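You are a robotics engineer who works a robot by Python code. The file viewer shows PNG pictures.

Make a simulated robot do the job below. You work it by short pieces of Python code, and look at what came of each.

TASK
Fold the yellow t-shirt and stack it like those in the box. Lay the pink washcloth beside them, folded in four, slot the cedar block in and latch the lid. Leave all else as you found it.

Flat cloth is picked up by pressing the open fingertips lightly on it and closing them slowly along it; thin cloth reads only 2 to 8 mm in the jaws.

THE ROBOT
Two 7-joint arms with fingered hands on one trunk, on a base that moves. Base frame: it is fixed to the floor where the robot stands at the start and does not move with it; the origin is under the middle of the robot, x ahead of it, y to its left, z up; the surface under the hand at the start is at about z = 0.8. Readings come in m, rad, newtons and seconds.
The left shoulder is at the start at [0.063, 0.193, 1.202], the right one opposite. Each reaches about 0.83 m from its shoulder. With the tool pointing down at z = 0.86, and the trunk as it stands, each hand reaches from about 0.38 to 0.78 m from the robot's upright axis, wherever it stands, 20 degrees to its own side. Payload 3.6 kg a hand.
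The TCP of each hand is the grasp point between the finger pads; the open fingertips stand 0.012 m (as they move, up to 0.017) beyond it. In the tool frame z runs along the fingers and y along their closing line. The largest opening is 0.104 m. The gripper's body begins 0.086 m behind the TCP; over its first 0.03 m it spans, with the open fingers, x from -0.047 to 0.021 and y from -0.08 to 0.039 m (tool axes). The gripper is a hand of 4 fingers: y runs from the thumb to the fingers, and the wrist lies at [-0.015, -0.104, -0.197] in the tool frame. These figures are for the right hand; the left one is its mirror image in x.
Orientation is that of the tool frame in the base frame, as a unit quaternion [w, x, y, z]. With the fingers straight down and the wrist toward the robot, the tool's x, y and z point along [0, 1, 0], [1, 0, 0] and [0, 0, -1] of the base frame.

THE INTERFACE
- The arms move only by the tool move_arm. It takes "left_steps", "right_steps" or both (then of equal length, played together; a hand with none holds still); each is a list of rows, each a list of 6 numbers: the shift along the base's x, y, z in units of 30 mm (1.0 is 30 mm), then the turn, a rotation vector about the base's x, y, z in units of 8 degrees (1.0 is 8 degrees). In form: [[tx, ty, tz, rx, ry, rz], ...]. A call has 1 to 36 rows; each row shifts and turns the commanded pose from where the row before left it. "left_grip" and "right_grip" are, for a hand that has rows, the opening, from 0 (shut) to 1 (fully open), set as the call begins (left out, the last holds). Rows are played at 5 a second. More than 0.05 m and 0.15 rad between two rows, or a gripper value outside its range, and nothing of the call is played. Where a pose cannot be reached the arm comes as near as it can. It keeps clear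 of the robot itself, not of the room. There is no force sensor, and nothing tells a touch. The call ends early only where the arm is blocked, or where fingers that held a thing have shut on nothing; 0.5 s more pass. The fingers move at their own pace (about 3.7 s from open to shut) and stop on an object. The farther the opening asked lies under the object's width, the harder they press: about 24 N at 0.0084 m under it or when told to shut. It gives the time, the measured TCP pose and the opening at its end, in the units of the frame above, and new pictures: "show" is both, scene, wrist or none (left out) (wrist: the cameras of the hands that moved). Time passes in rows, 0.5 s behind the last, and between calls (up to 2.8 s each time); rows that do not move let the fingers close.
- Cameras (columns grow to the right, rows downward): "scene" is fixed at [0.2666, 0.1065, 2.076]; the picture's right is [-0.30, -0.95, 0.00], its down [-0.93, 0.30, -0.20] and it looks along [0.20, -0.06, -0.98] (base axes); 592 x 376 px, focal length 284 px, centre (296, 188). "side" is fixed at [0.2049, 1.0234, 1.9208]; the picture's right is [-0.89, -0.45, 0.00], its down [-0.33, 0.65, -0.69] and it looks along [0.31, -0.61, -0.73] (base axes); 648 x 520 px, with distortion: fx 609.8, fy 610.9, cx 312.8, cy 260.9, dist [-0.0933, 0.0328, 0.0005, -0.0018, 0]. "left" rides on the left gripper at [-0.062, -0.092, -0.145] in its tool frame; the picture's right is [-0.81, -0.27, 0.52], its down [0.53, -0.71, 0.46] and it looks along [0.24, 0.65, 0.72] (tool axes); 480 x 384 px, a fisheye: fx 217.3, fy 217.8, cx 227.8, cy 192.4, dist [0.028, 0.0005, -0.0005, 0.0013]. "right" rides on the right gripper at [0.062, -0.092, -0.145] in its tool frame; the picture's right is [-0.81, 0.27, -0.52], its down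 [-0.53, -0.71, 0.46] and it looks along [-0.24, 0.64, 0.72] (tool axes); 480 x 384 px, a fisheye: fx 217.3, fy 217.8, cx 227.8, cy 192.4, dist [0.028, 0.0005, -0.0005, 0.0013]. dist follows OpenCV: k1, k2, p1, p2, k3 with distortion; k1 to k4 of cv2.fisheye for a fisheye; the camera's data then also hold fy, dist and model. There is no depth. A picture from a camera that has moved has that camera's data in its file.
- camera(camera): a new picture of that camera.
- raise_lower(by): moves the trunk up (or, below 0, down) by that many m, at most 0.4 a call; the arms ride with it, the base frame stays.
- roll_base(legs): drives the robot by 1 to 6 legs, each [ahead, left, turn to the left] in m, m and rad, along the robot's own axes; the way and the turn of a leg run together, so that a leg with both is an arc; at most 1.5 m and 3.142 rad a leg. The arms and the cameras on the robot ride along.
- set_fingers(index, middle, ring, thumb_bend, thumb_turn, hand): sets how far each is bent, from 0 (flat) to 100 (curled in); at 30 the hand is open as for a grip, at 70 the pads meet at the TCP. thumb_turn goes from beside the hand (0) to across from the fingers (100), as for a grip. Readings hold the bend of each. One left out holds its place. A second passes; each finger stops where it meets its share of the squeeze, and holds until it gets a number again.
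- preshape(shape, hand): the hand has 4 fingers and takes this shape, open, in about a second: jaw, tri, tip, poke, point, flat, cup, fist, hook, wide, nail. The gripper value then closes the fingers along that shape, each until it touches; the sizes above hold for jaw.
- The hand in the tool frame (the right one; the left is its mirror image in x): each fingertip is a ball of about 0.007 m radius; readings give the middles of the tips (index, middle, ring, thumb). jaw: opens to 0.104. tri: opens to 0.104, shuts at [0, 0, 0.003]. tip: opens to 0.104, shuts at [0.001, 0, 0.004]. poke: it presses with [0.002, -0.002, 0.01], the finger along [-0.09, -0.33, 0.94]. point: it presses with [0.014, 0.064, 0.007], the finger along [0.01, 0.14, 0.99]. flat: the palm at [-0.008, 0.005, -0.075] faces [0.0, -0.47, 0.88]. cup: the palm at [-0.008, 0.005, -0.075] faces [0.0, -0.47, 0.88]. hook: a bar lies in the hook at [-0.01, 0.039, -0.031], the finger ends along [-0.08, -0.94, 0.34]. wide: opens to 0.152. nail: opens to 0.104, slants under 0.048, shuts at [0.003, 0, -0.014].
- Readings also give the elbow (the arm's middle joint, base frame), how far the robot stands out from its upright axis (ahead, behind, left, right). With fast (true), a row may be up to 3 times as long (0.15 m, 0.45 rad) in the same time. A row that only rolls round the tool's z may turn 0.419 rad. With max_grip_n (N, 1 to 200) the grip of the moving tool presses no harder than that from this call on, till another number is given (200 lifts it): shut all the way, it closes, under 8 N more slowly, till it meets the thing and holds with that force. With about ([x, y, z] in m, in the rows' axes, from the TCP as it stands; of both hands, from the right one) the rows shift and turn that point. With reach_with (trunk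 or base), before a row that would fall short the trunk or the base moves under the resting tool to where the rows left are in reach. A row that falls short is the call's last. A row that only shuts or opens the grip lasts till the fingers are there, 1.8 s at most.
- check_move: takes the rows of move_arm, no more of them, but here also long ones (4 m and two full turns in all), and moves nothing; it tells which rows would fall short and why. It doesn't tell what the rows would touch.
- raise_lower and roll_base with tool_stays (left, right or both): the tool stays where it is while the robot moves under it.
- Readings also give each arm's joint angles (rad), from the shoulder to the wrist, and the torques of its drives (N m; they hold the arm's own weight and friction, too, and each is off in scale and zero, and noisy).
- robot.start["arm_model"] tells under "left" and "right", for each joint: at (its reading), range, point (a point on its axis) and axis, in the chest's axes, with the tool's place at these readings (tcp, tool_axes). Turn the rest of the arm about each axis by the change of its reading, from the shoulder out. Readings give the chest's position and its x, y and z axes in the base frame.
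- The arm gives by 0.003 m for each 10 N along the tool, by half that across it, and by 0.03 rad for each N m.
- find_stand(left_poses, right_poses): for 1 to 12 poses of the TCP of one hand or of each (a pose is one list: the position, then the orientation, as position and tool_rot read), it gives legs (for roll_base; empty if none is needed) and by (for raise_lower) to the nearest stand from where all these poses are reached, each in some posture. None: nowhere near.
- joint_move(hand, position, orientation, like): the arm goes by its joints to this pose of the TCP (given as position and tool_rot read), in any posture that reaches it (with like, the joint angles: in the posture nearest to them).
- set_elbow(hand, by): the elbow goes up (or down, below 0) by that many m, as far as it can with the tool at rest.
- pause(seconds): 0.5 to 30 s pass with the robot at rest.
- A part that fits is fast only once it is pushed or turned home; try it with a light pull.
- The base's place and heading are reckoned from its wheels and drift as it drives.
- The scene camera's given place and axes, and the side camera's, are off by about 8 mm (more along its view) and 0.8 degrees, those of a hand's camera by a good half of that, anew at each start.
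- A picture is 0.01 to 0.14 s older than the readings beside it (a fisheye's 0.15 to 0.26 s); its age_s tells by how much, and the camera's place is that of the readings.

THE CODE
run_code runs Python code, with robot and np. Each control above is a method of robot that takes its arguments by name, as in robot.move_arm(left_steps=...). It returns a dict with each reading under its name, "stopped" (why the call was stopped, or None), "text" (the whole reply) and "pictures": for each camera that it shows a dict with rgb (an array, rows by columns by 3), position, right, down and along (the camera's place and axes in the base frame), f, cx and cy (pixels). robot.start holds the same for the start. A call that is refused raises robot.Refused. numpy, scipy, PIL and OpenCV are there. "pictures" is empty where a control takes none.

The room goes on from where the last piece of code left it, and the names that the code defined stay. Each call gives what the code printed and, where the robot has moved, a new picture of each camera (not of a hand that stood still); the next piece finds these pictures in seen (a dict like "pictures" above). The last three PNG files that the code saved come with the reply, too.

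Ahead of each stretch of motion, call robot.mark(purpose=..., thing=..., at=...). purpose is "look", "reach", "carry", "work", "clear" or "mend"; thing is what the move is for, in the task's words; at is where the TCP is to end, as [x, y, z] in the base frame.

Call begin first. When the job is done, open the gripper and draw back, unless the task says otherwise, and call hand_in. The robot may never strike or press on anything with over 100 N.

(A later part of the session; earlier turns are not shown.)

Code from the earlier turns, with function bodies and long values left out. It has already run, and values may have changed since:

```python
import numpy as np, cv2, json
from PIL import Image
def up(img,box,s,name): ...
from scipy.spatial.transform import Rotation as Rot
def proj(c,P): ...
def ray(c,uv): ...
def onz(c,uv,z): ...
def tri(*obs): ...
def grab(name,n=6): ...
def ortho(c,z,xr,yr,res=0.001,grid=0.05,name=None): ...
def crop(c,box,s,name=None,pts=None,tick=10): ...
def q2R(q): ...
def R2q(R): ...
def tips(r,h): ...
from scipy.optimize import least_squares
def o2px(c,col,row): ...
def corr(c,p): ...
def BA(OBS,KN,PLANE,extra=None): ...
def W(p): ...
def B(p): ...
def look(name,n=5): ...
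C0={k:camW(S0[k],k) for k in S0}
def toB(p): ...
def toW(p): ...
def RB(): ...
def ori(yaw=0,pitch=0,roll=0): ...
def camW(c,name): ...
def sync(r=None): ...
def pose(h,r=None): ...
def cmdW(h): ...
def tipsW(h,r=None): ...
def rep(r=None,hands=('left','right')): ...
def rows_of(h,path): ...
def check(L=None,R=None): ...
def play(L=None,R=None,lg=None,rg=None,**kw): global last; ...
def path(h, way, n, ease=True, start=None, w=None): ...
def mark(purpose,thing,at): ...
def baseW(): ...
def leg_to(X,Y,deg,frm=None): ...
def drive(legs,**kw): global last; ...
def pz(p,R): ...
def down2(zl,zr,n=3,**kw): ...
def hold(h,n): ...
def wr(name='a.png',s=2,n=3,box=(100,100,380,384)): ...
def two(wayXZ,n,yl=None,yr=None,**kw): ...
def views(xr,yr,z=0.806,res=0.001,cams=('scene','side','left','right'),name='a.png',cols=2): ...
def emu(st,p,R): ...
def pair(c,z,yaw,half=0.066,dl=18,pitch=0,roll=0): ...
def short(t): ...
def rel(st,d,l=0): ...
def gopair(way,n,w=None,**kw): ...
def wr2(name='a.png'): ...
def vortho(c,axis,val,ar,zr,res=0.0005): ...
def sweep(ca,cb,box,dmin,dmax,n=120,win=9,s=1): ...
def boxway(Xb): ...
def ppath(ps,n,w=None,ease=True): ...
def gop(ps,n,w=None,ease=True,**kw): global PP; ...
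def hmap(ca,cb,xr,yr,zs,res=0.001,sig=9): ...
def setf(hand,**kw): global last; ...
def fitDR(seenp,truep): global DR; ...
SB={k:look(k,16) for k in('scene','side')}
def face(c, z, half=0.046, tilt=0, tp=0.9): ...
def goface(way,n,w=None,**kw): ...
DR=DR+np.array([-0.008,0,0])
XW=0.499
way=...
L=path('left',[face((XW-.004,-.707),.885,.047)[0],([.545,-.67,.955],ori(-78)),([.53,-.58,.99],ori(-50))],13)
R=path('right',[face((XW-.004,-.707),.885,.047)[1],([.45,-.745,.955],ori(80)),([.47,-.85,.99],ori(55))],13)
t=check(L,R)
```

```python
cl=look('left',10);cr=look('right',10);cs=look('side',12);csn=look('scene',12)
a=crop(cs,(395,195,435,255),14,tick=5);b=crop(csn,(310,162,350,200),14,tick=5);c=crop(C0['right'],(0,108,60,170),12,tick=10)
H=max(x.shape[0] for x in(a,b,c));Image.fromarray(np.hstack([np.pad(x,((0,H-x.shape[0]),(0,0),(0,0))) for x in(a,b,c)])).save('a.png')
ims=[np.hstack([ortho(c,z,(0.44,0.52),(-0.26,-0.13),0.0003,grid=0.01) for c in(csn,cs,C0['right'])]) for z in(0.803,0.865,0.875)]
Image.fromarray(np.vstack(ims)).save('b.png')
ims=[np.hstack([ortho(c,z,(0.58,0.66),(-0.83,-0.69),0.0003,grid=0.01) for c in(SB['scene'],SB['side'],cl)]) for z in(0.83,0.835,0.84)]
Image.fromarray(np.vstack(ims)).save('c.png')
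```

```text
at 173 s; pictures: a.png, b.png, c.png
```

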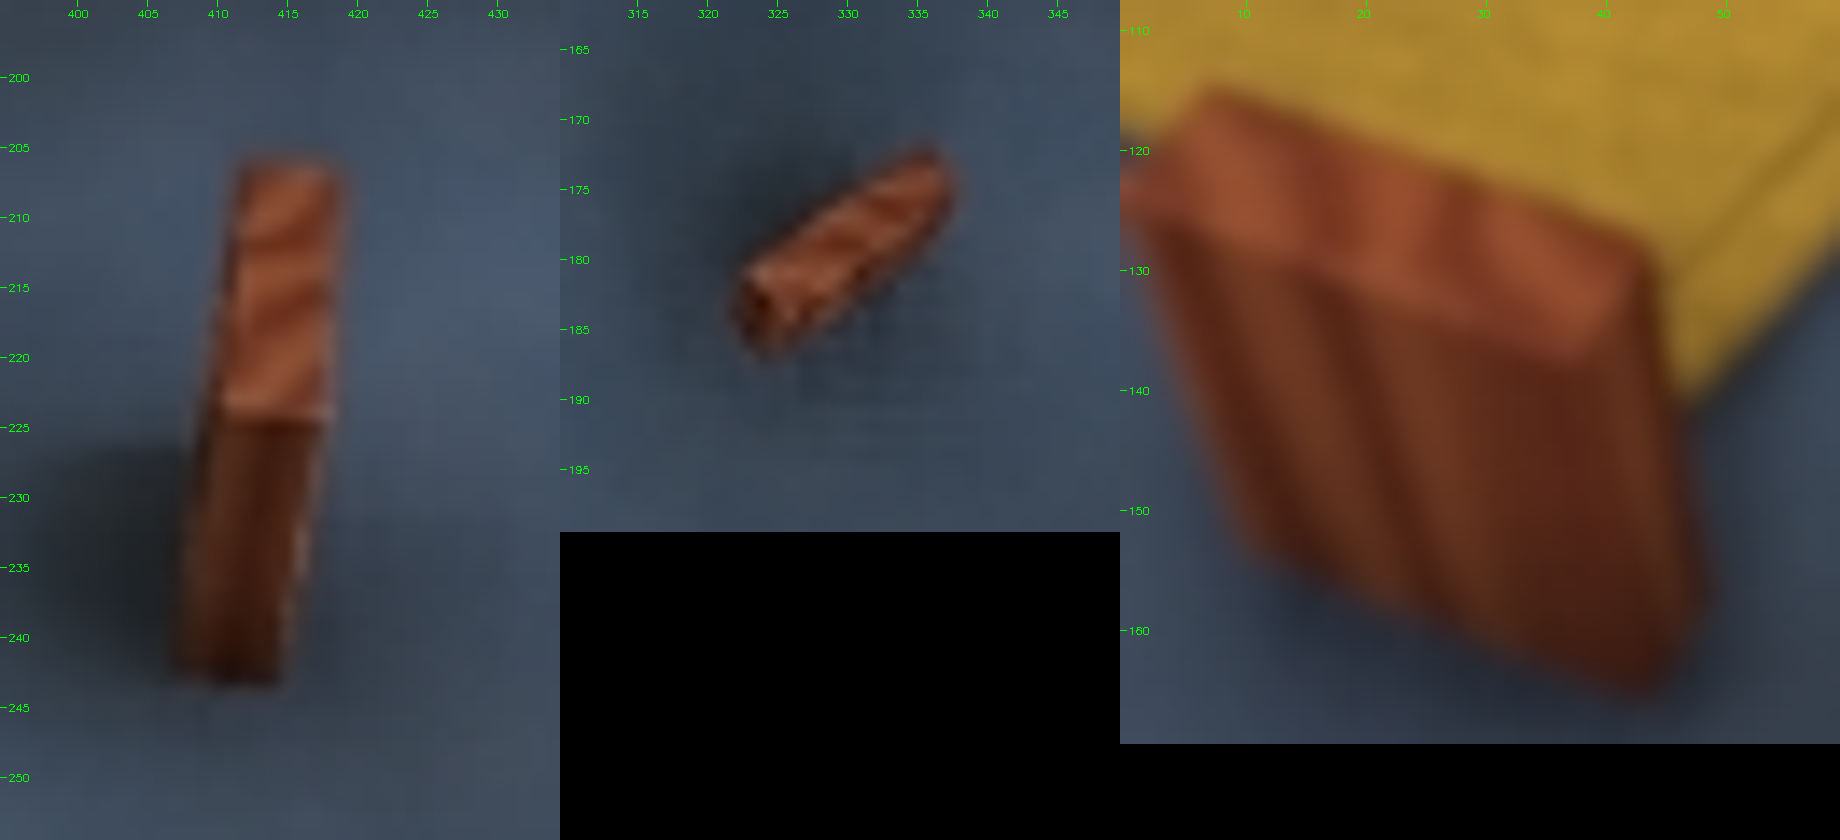

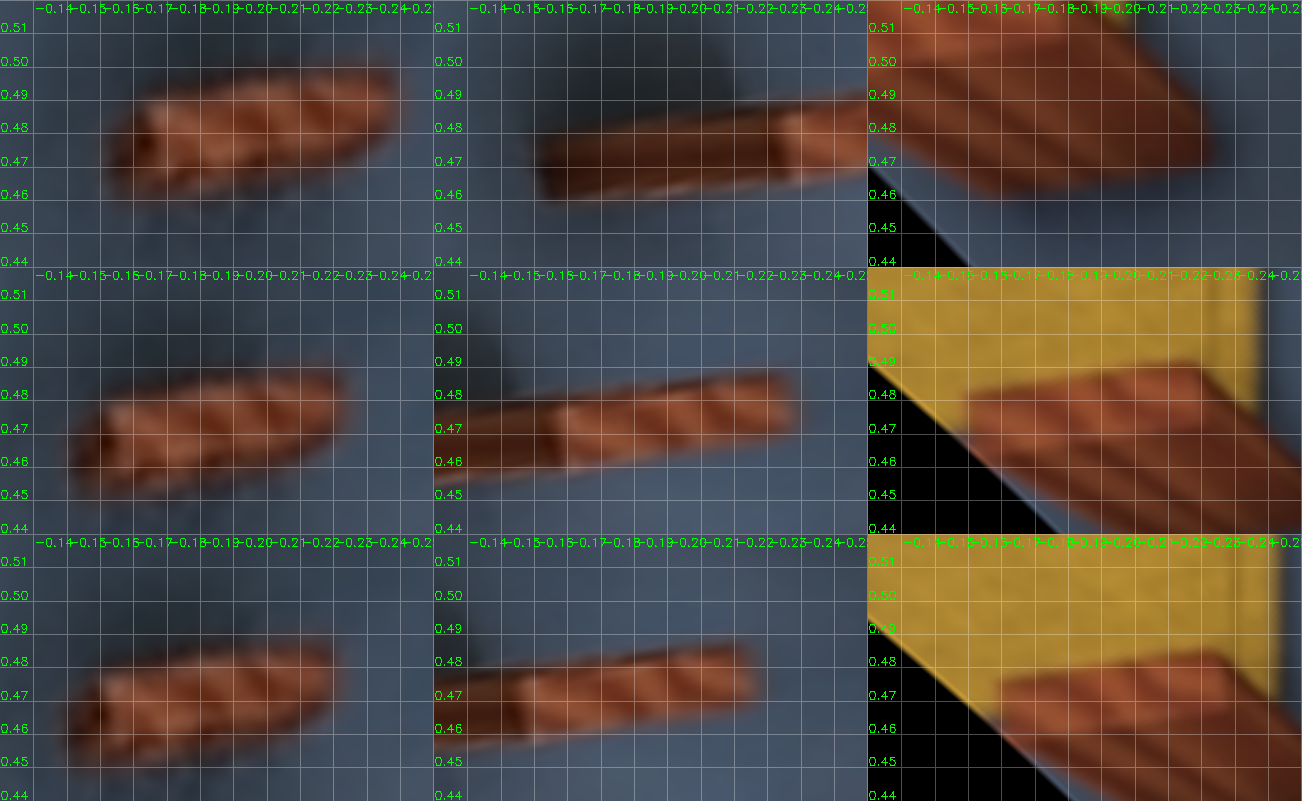

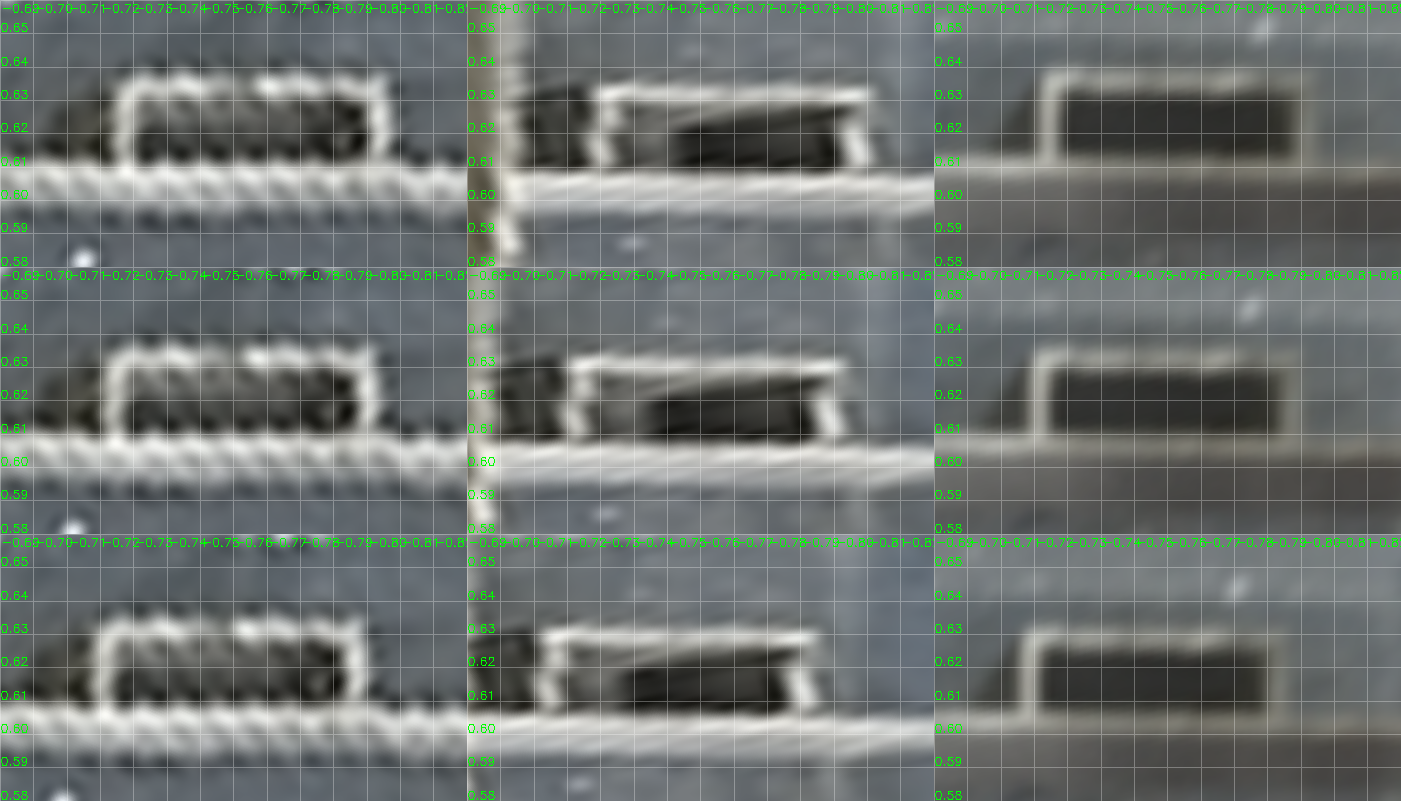

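```python
rep()
print(baseW(), DR)
```

```text
t 172.7 stopped: None base [0.0921, -0.8059, 0.162] chest [0.1366, -0.7978, 1.2072]
left [ 0.5293 -0.5797  0.9901] ypr [-50.    0.2  -0.1] err mm [-0.7  0.3  0.1] w 0.0234 elbow [ 0.222 -0.349  1.201]
    tipz [0.9864 0.9864 0.9905 0.9874] bend [60.0, 60.0, 60.0, 61.0, 100.0] tq [13.14, -0.75, 6.95, -0.89, -0.02, 0.61, 0.03]
right [ 0.4704 -0.8496  0.9898] ypr [55.1 -0.2 -0.1] err mm [ 0.4  0.4 -0.2] w 0.0273 elbow [ 0.281 -1.183  1.105]
    tipz [0.9869 0.9861 0.9896 0.9858] bend [60.0, 61.0, 60.0, 59.0, 100.0] tq [13.59, 2.25, 7.3, 1.46, 0.0, 0.56, -0.04]
(np.float64(-0.014657833775740571), np.float64(-0.8029594774065074), np.float64(0.003916650844317363)) [-0.0211 -0.0077  0.015 ]
at 173 s; pictures: none, as the robot has not moved
```

```python
S={k:look(k,5) for k in ('scene','side','left','right')}
Image.fromarray(S['scene']['rgb']).resize((1776,1128),Image.BICUBIC).save('a.png')
Image.fromarray(S['side']['rgb']).resize((1296,1040),Image.BICUBIC).save('b.png')
wr2('c.png')
```

```text
at 173 s; pictures: a.png, b.png, c.png
```

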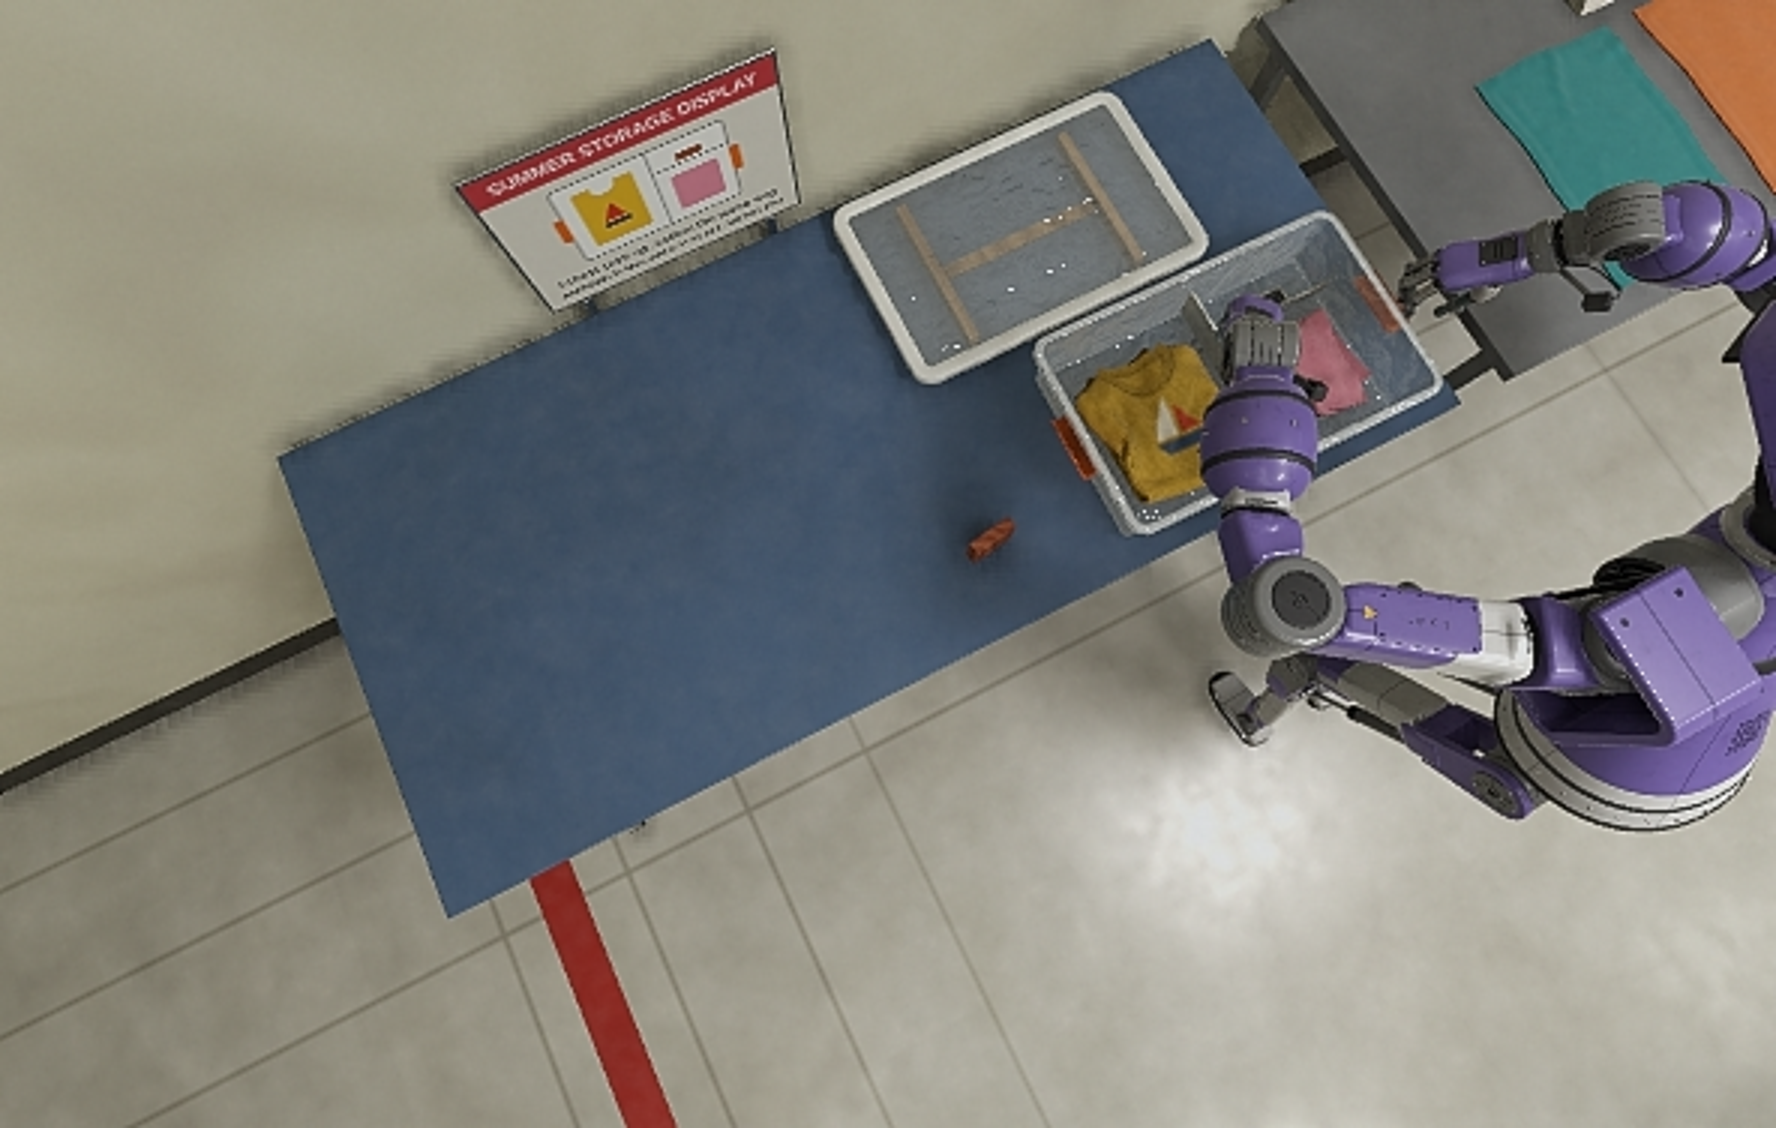

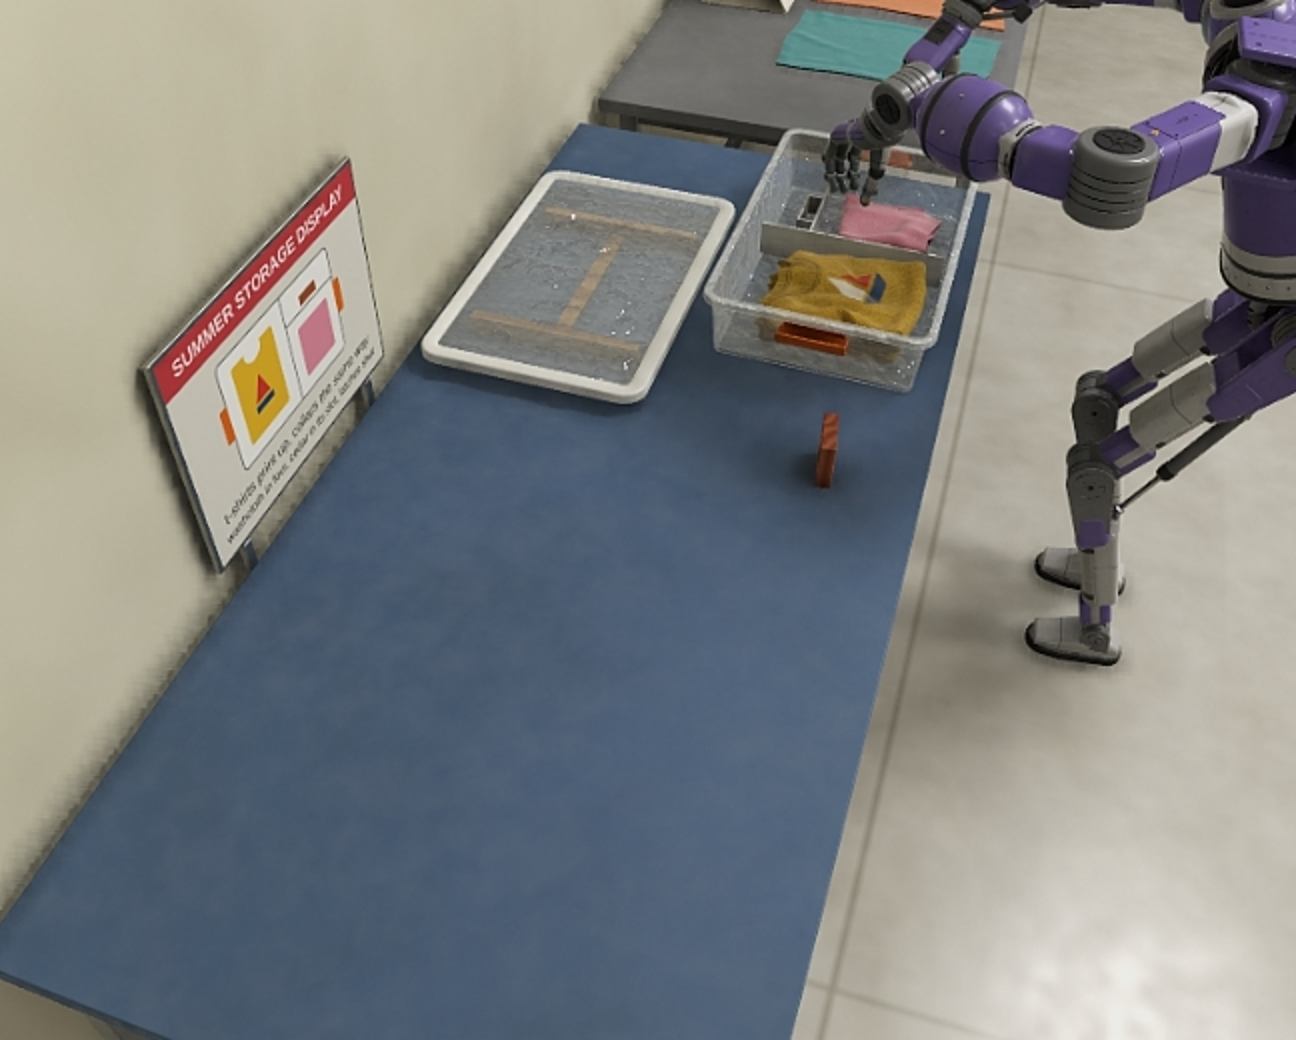

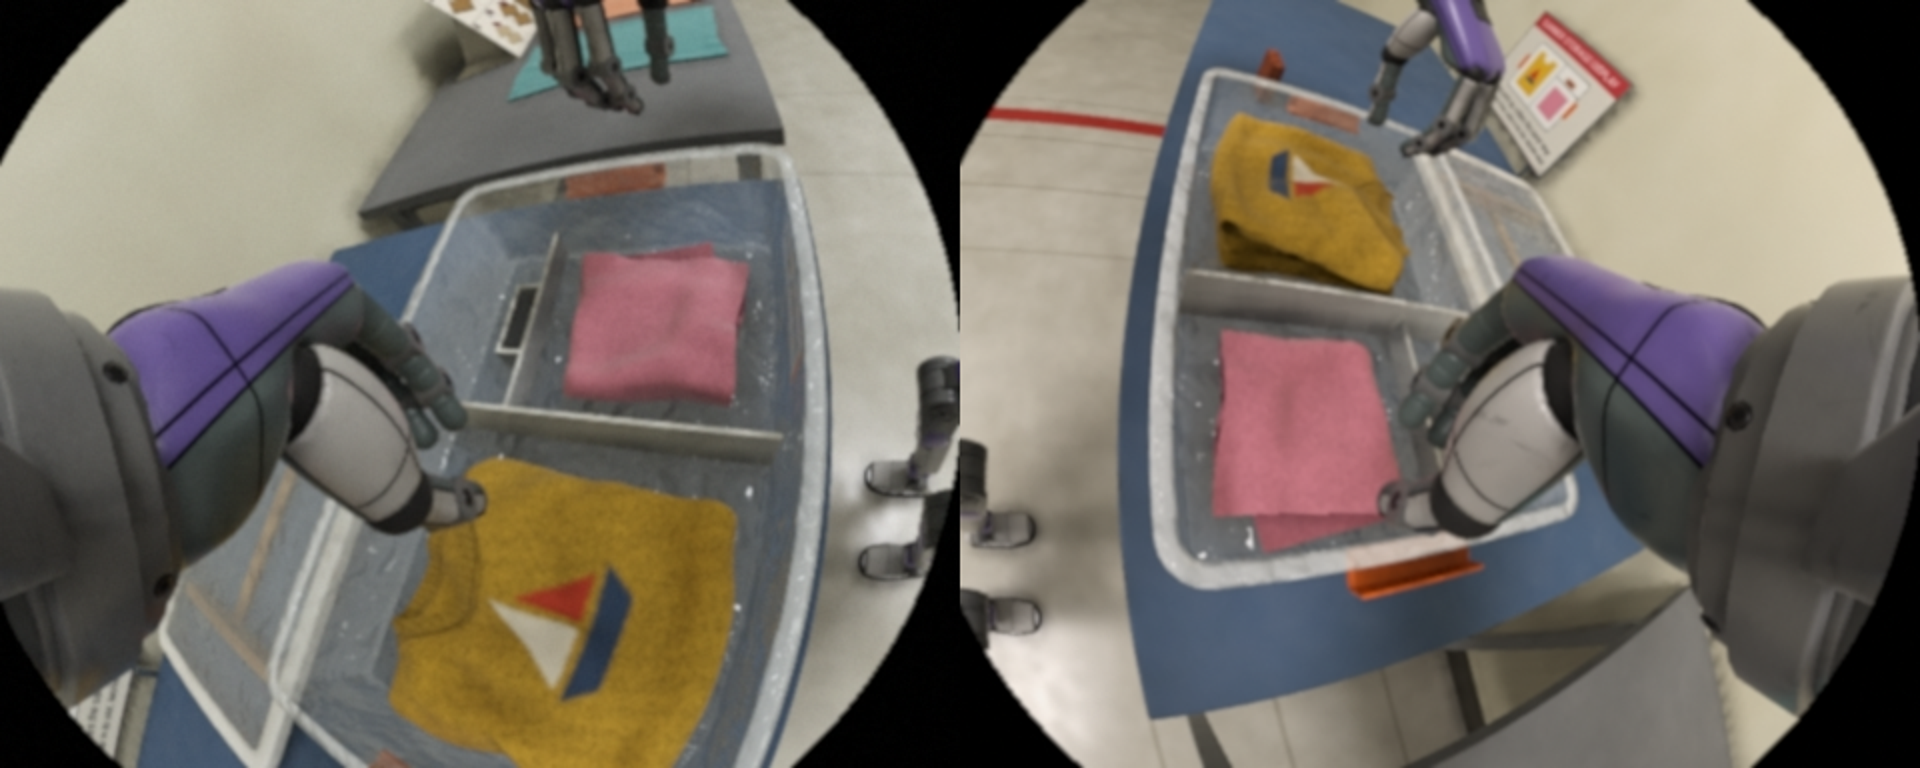

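```python
Rb=ori(7.5)
L=path('left',[((0.50,-0.36,0.985),ori(-15)),((0.474,-0.202,0.925),Rb)],16)
R=path('right',[((0.47,-1.0,1.0),ori(35))],16)
print(check(L,R))
L2=L+path('left',[((0.474,-0.202,0.855),Rb),((0.474,-0.202,0.90),Rb),((0.50,-0.32,1.0),Rb),((0.62,-0.765,0.97),ori(0)),((0.62,-0.765,0.857),ori(0))],20,start=L[-1])
R2=R+[R[-1]]*20
print(check(L2,R2))
```

```text
every row is in reach
left fingertips at the last pose, as now bent (base frame): [[0.501, -0.135, 0.921], [0.496, -0.119, 0.921], [0.491, -0.103, 0.925], [0.461, -0.141, 0.922]]
right fingertips at the last pose, as now bent (base frame): [[0.612, -0.906, 0.996], [0.623, -0.919, 0.996], [0.635, -0.93, 1.0], [0.587, -0.939, 0.997]]
every row is in reach
left fingertips at the last pose, as now bent (base frame): [[0.733, -0.671, 0.853], [0.731, -0.655, 0.853], [0.728, -0.638, 0.857], [0.693, -0.672, 0.854]]
right fingertips at the last pose, as now bent (base frame): [[0.612, -0.906, 0.996], [0.623, -0.919, 0.996], [0.635, -0.93, 1.0], [0.587, -0.939, 0.997]]
at 173 s; pictures: scene, side
```

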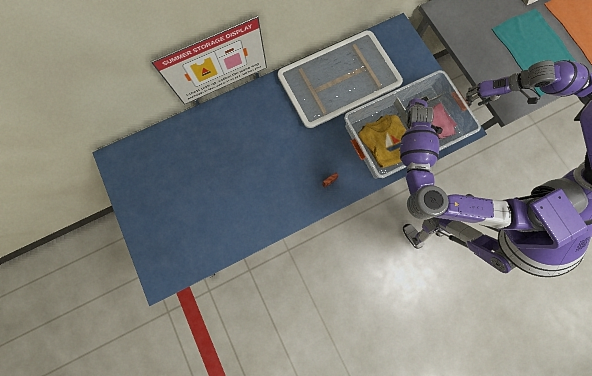

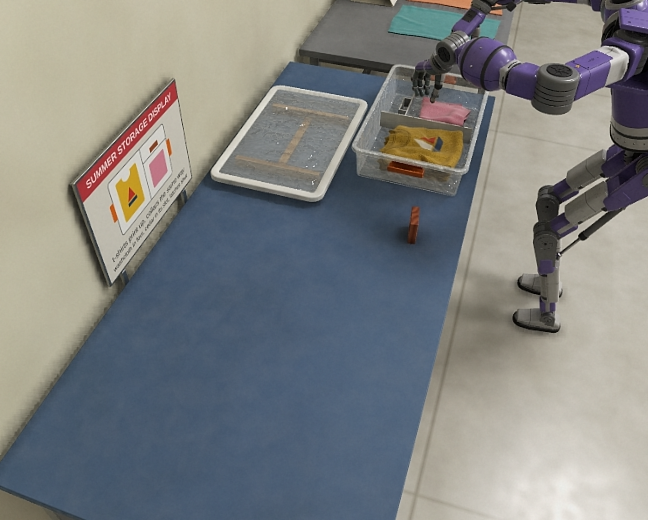

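```python
L=path('left',[((0.50,-0.36,0.985),ori(-15)),((0.474,-0.202,0.908),Rb)],15)
R=path('right',[((0.53,-0.99,1.0),ori(55))],15)
t=check(L,R);print(t[:80])
assert 'every row' in t
mark('reach','cedar block',(0.474,-0.202,0.908))
play(L,R,lg=0.5);rep()
S={k:look(k,5) for k in ('scene','side','left','right')}
wr2('a.png')
```

```text
every row is in reach
left fingertips at the last pose, as now bent (base frame)
t 176.3 stopped: None base [0.0921, -0.8059, 0.162] chest [0.136, -0.798, 1.2087]
left [ 0.4738 -0.2017  0.9083] ypr [ 7.5 -0.2 -0. ] err mm [-0.2  0.3  0.3] w 0.0495 elbow [ 0.11  -0.302  1.186]
    tipz [0.9043 0.9049 0.9087 0.9054] bend [50.0, 50.0, 50.0, 51.0, 100.0] tq [7.64, 2.0, 6.57, -1.53, -0.03, 0.66, -0.04]
right [ 0.5301 -0.9899  1.0004] ypr [55.2 -0.2 -0.1] err mm [0.1 0.1 0.4] w 0.0273 elbow [ 0.242 -1.23   1.126]
    tipz [0.9975 0.9967 1.0002 0.9964] bend [60.0, 61.0, 60.0, 59.0, 100.0] tq [13.95, 3.45, 7.64, 1.58, 0.28, 0.56, 0.04]
at 176 s; pictures: scene, right, left, side, a.png
```

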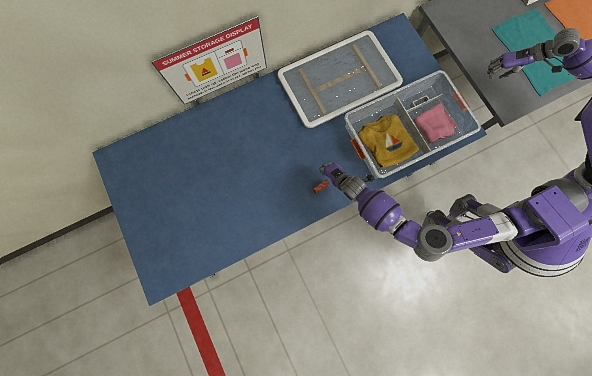

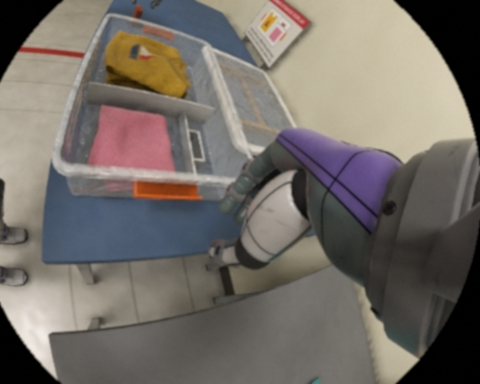

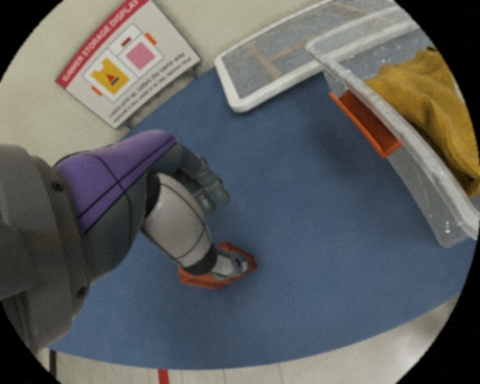

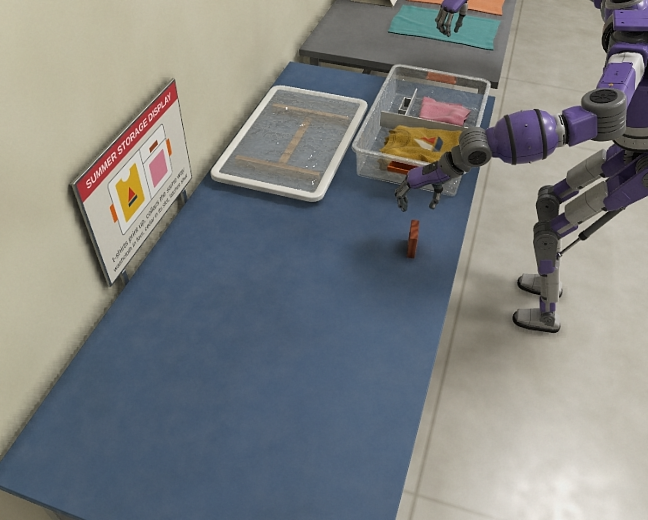

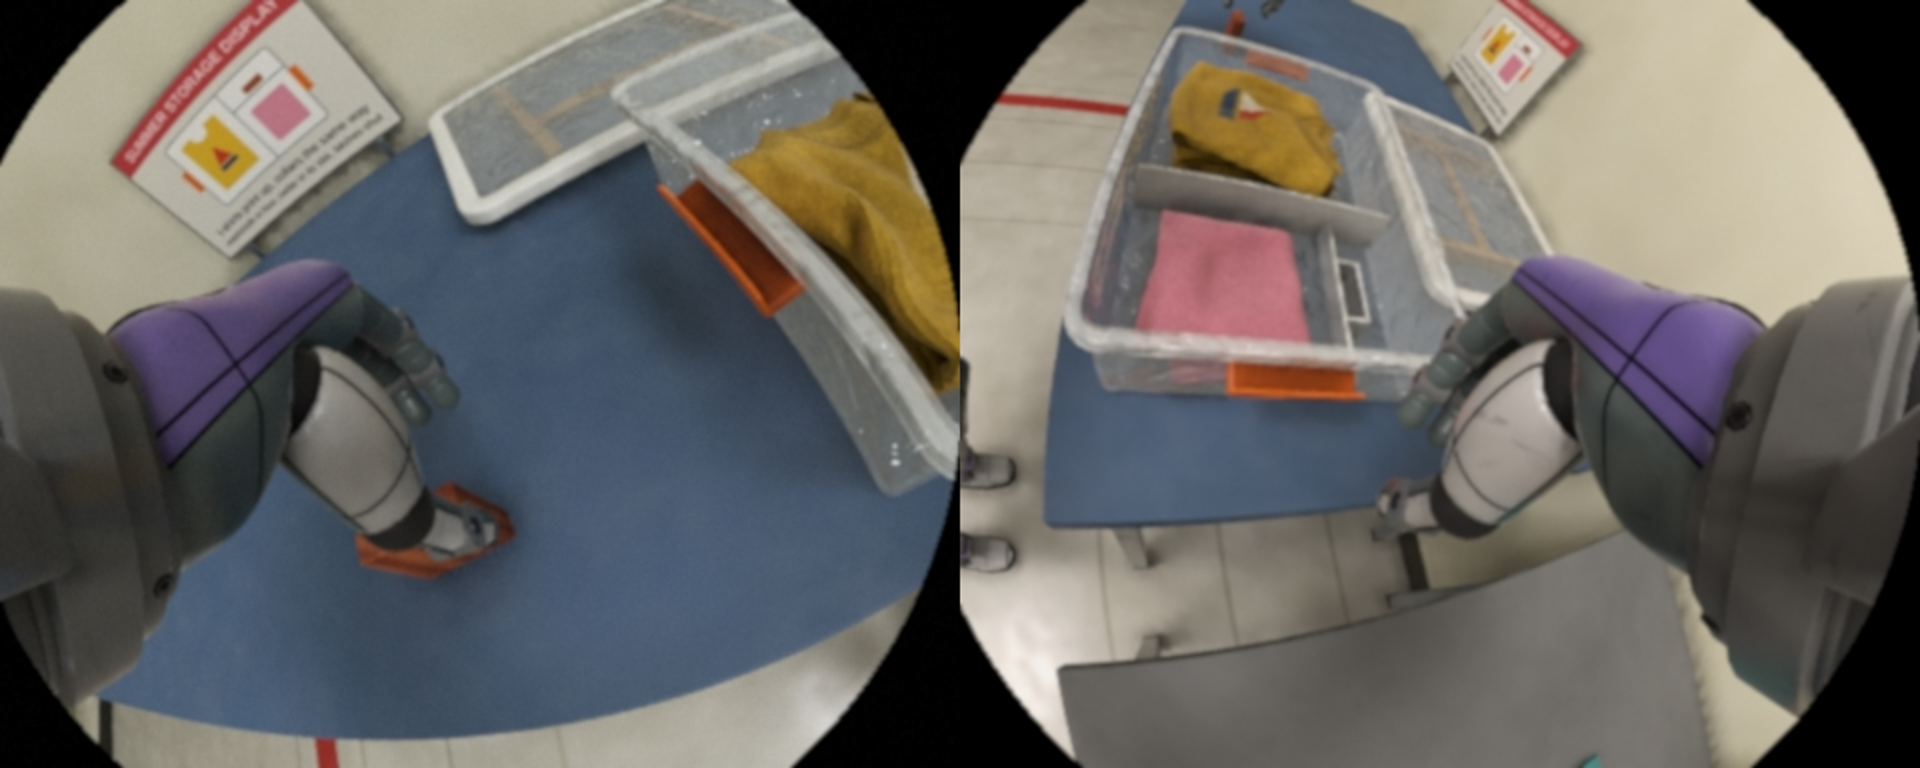

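```python
ims=[crop(C0['scene'],(300,160,360,205),10),crop(S['scene'],(300,160,360,205),10)]
ims2=[crop(C0['side'],(385,195,445,270),10),crop(S['side'],(385,195,445,270),10)]
Image.fromarray(np.vstack([np.hstack(ims),np.hstack(ims2)])).save('a.png')
crop(S['left'],(165,215,275,305),10,'b.png')
ims=[ortho(S[k],z,(0.40,0.55),(-0.25,-0.08),0.0004,0.02) for z in (0.87,0.802) for k in ('scene','side','left')]
Image.fromarray(np.vstack([np.hstack(ims[:3]),np.hstack(ims[3:])])).save('c.png')
```

```text
at 176 s; pictures: a.png, b.png, c.png
```

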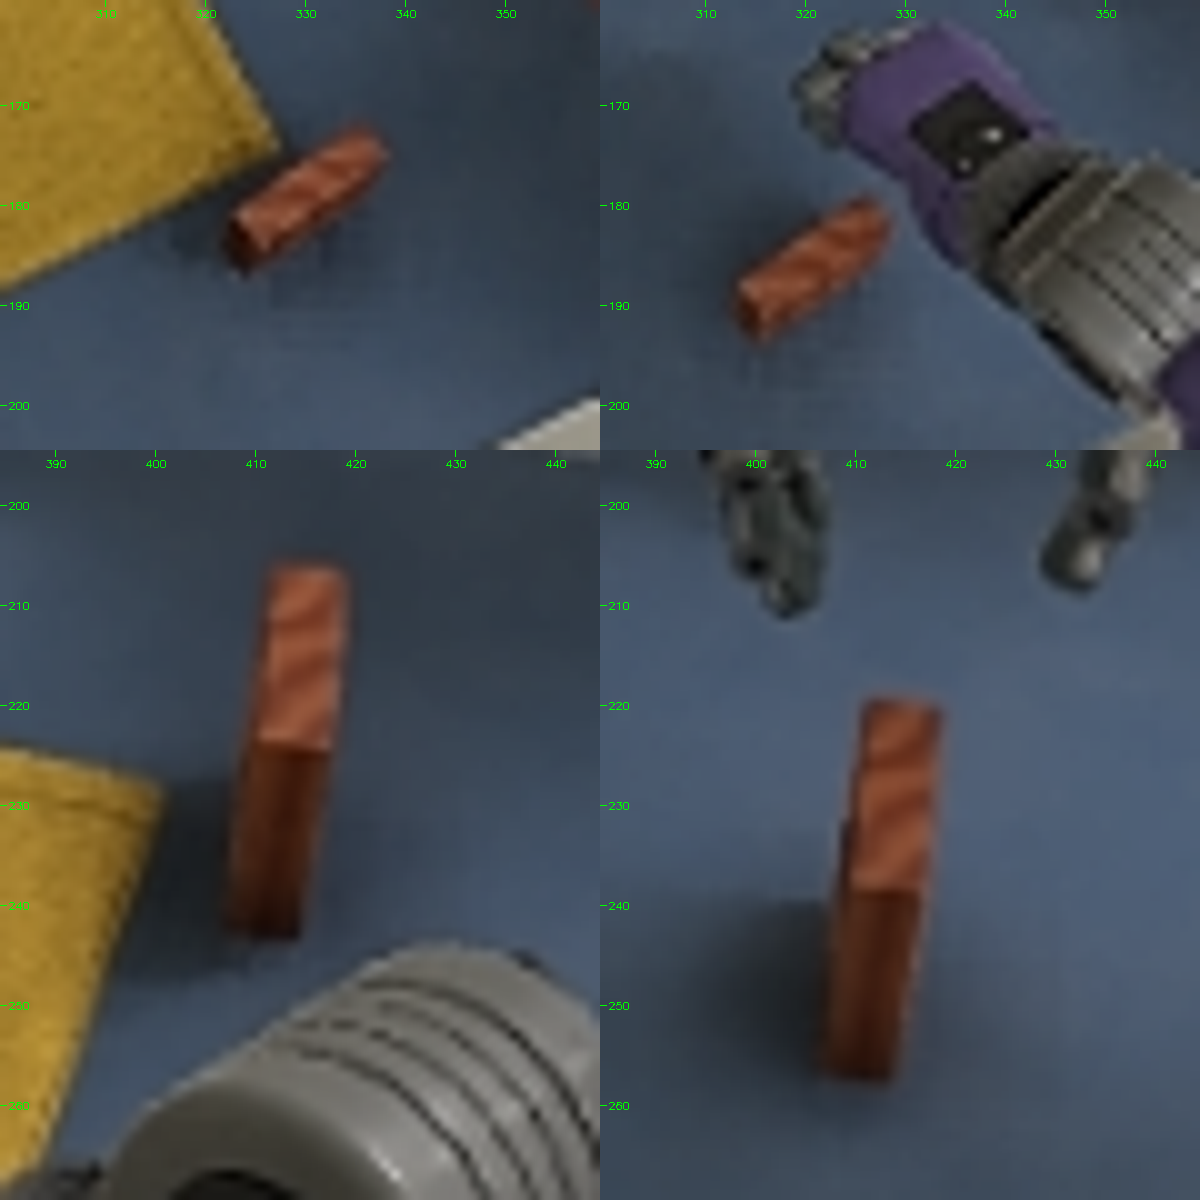

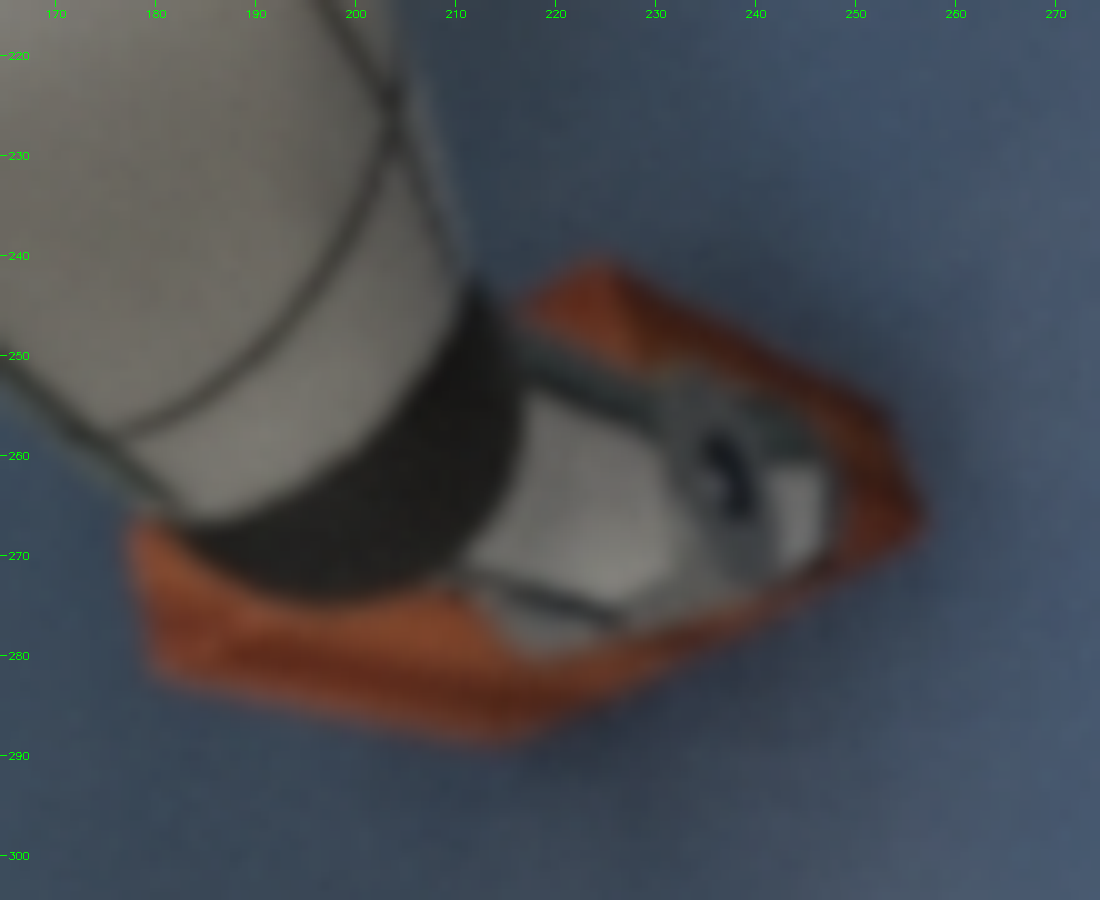

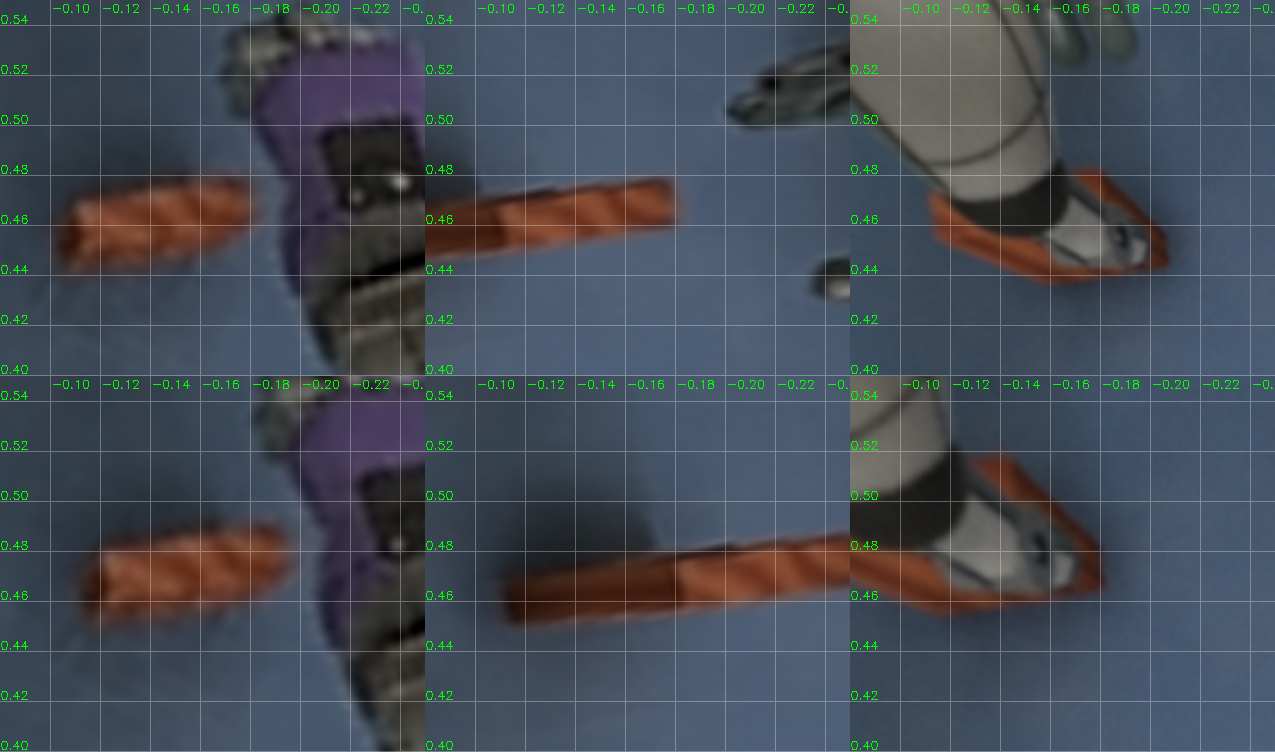

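```python
obs={(1,-1,1):(224.5,239.3),(1,1,1):(177.2,266.3),(-1,1,1):(179.2,282.6),(-1,1,0):(215,289.6),(-1,-1,0):(257.7,267.5),(1,-1,0):(253.3,254.8)}
def bc(x,k,z0=0.802):
    cx,cy,yaw,Lb,T,H=x
    return np.array([cx,cy,z0])+Rot.from_rotvec([0,0,yaw]).apply([k[0]*T/2,k[1]*Lb/2,k[2]*H])
s=least_squares(lambda x:np.concatenate([proj(S['left'],bc(x,k))-np.array(v) for k,v in obs.items()]),[0.468,-0.147,0.13,0.067,0.018,0.068])
print(s.x,np.degrees(s.x[2]),s.fun.round(1)); BLK=s.x
SL1=S
ims=[ortho(S[k],0.835,(0.58,0.66),(-0.82,-0.70),0.0002,0.01) for k in ('scene','right')]
Image.fromarray(np.hstack(ims)).save('a.png')
crop(S['right'],(170,105,225,180),12,'b.png')
```

```text
[ 0.4686 -0.1475  0.1463  0.0685  0.0196  0.0694] 8.381818745317782 [-0.1  0.1 -0.5  0.4  0.5 -0.4 -0.1 -0.2  0.6  0.3 -0.4 -0.3]
at 176 s; pictures: a.png, b.png
```

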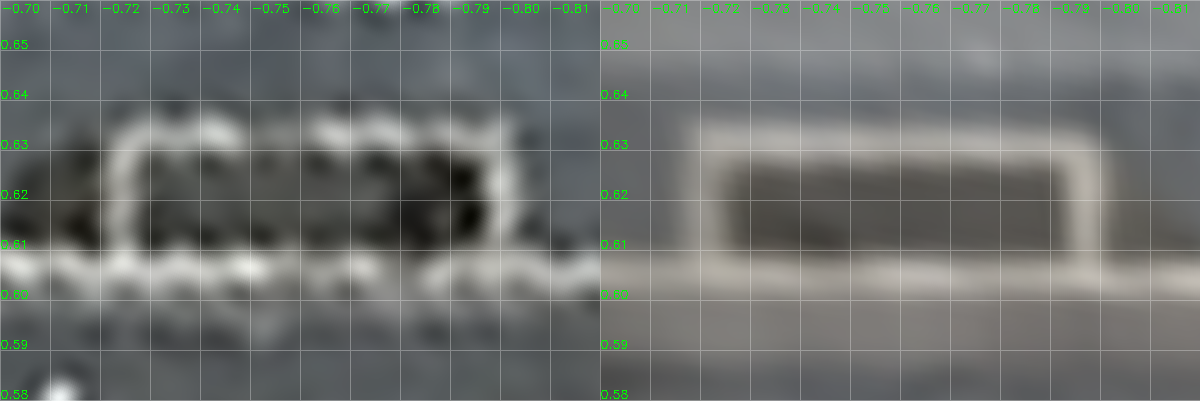

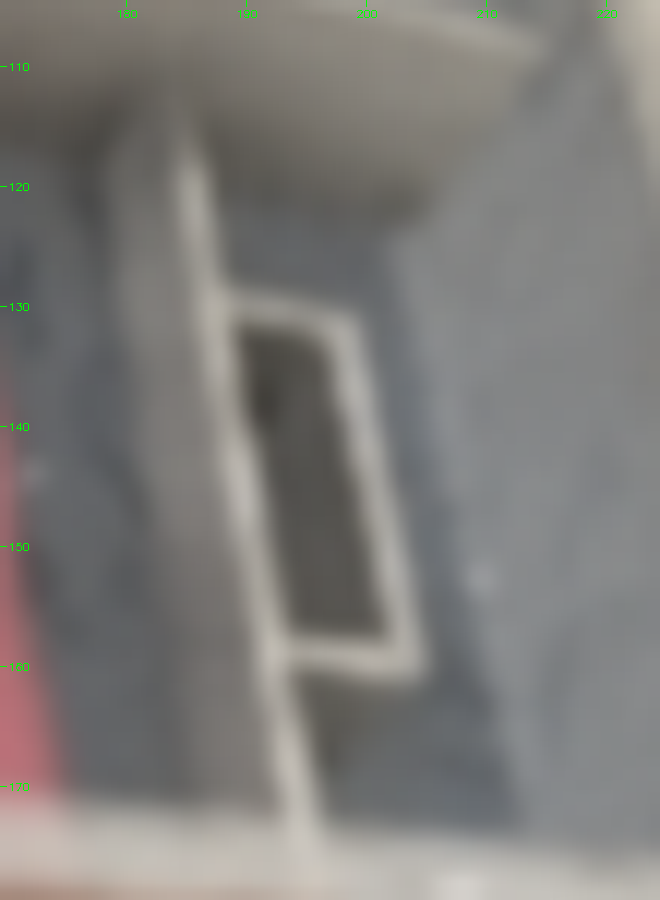

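```python
Rb=ori(8.0);g=np.array([0.4686,-0.1475,0])+Rot.from_euler('z',8,degrees=True).apply([0,-0.005,0]);g[2]=0.853
L=path('left',[(g+[0.001,-0.012,0.035],Rb),(g,Rb)],7)
t=check(L);print(t[:40]);assert 'every row' in t
mark('reach','cedar block',g)
play(L);rep(hands=('left',))
c=look('left',3)
print([ (proj(c,bc(BLK,k))).round(1) for k in obs])
crop(c,(150,170,290,300),7,'a.png',pts=[bc(BLK,(i,j,k)) for i in(-1,1) for j in(-1,1) for k in(0,1)])
```

```text
every row is in reach
left fingertips at
t 178.1 stopped: None base [0.0921, -0.8059, 0.162] chest [0.1361, -0.7979, 1.2087]
left [ 0.4689 -0.1523  0.8535] ypr [8. 0. 0.] err mm [-0.4  0.2  0.5] w 0.0495 elbow [ 0.149 -0.317  1.155]
    tipz [0.8494 0.85   0.8538 0.8507] bend [50.0, 50.0, 50.0, 51.0, 100.0] tq [8.38, 5.59, 4.55, -2.38, 0.15, 0.65, -0.05]
[array([239.5, 190.4]), array([174.4, 232.7]), array([177.7, 252.3]), array([222.8, 268.4]), array([279.4, 237.5]), array([271.7, 221.7])]
at 178 s; pictures: scene, left, side, a.png
```

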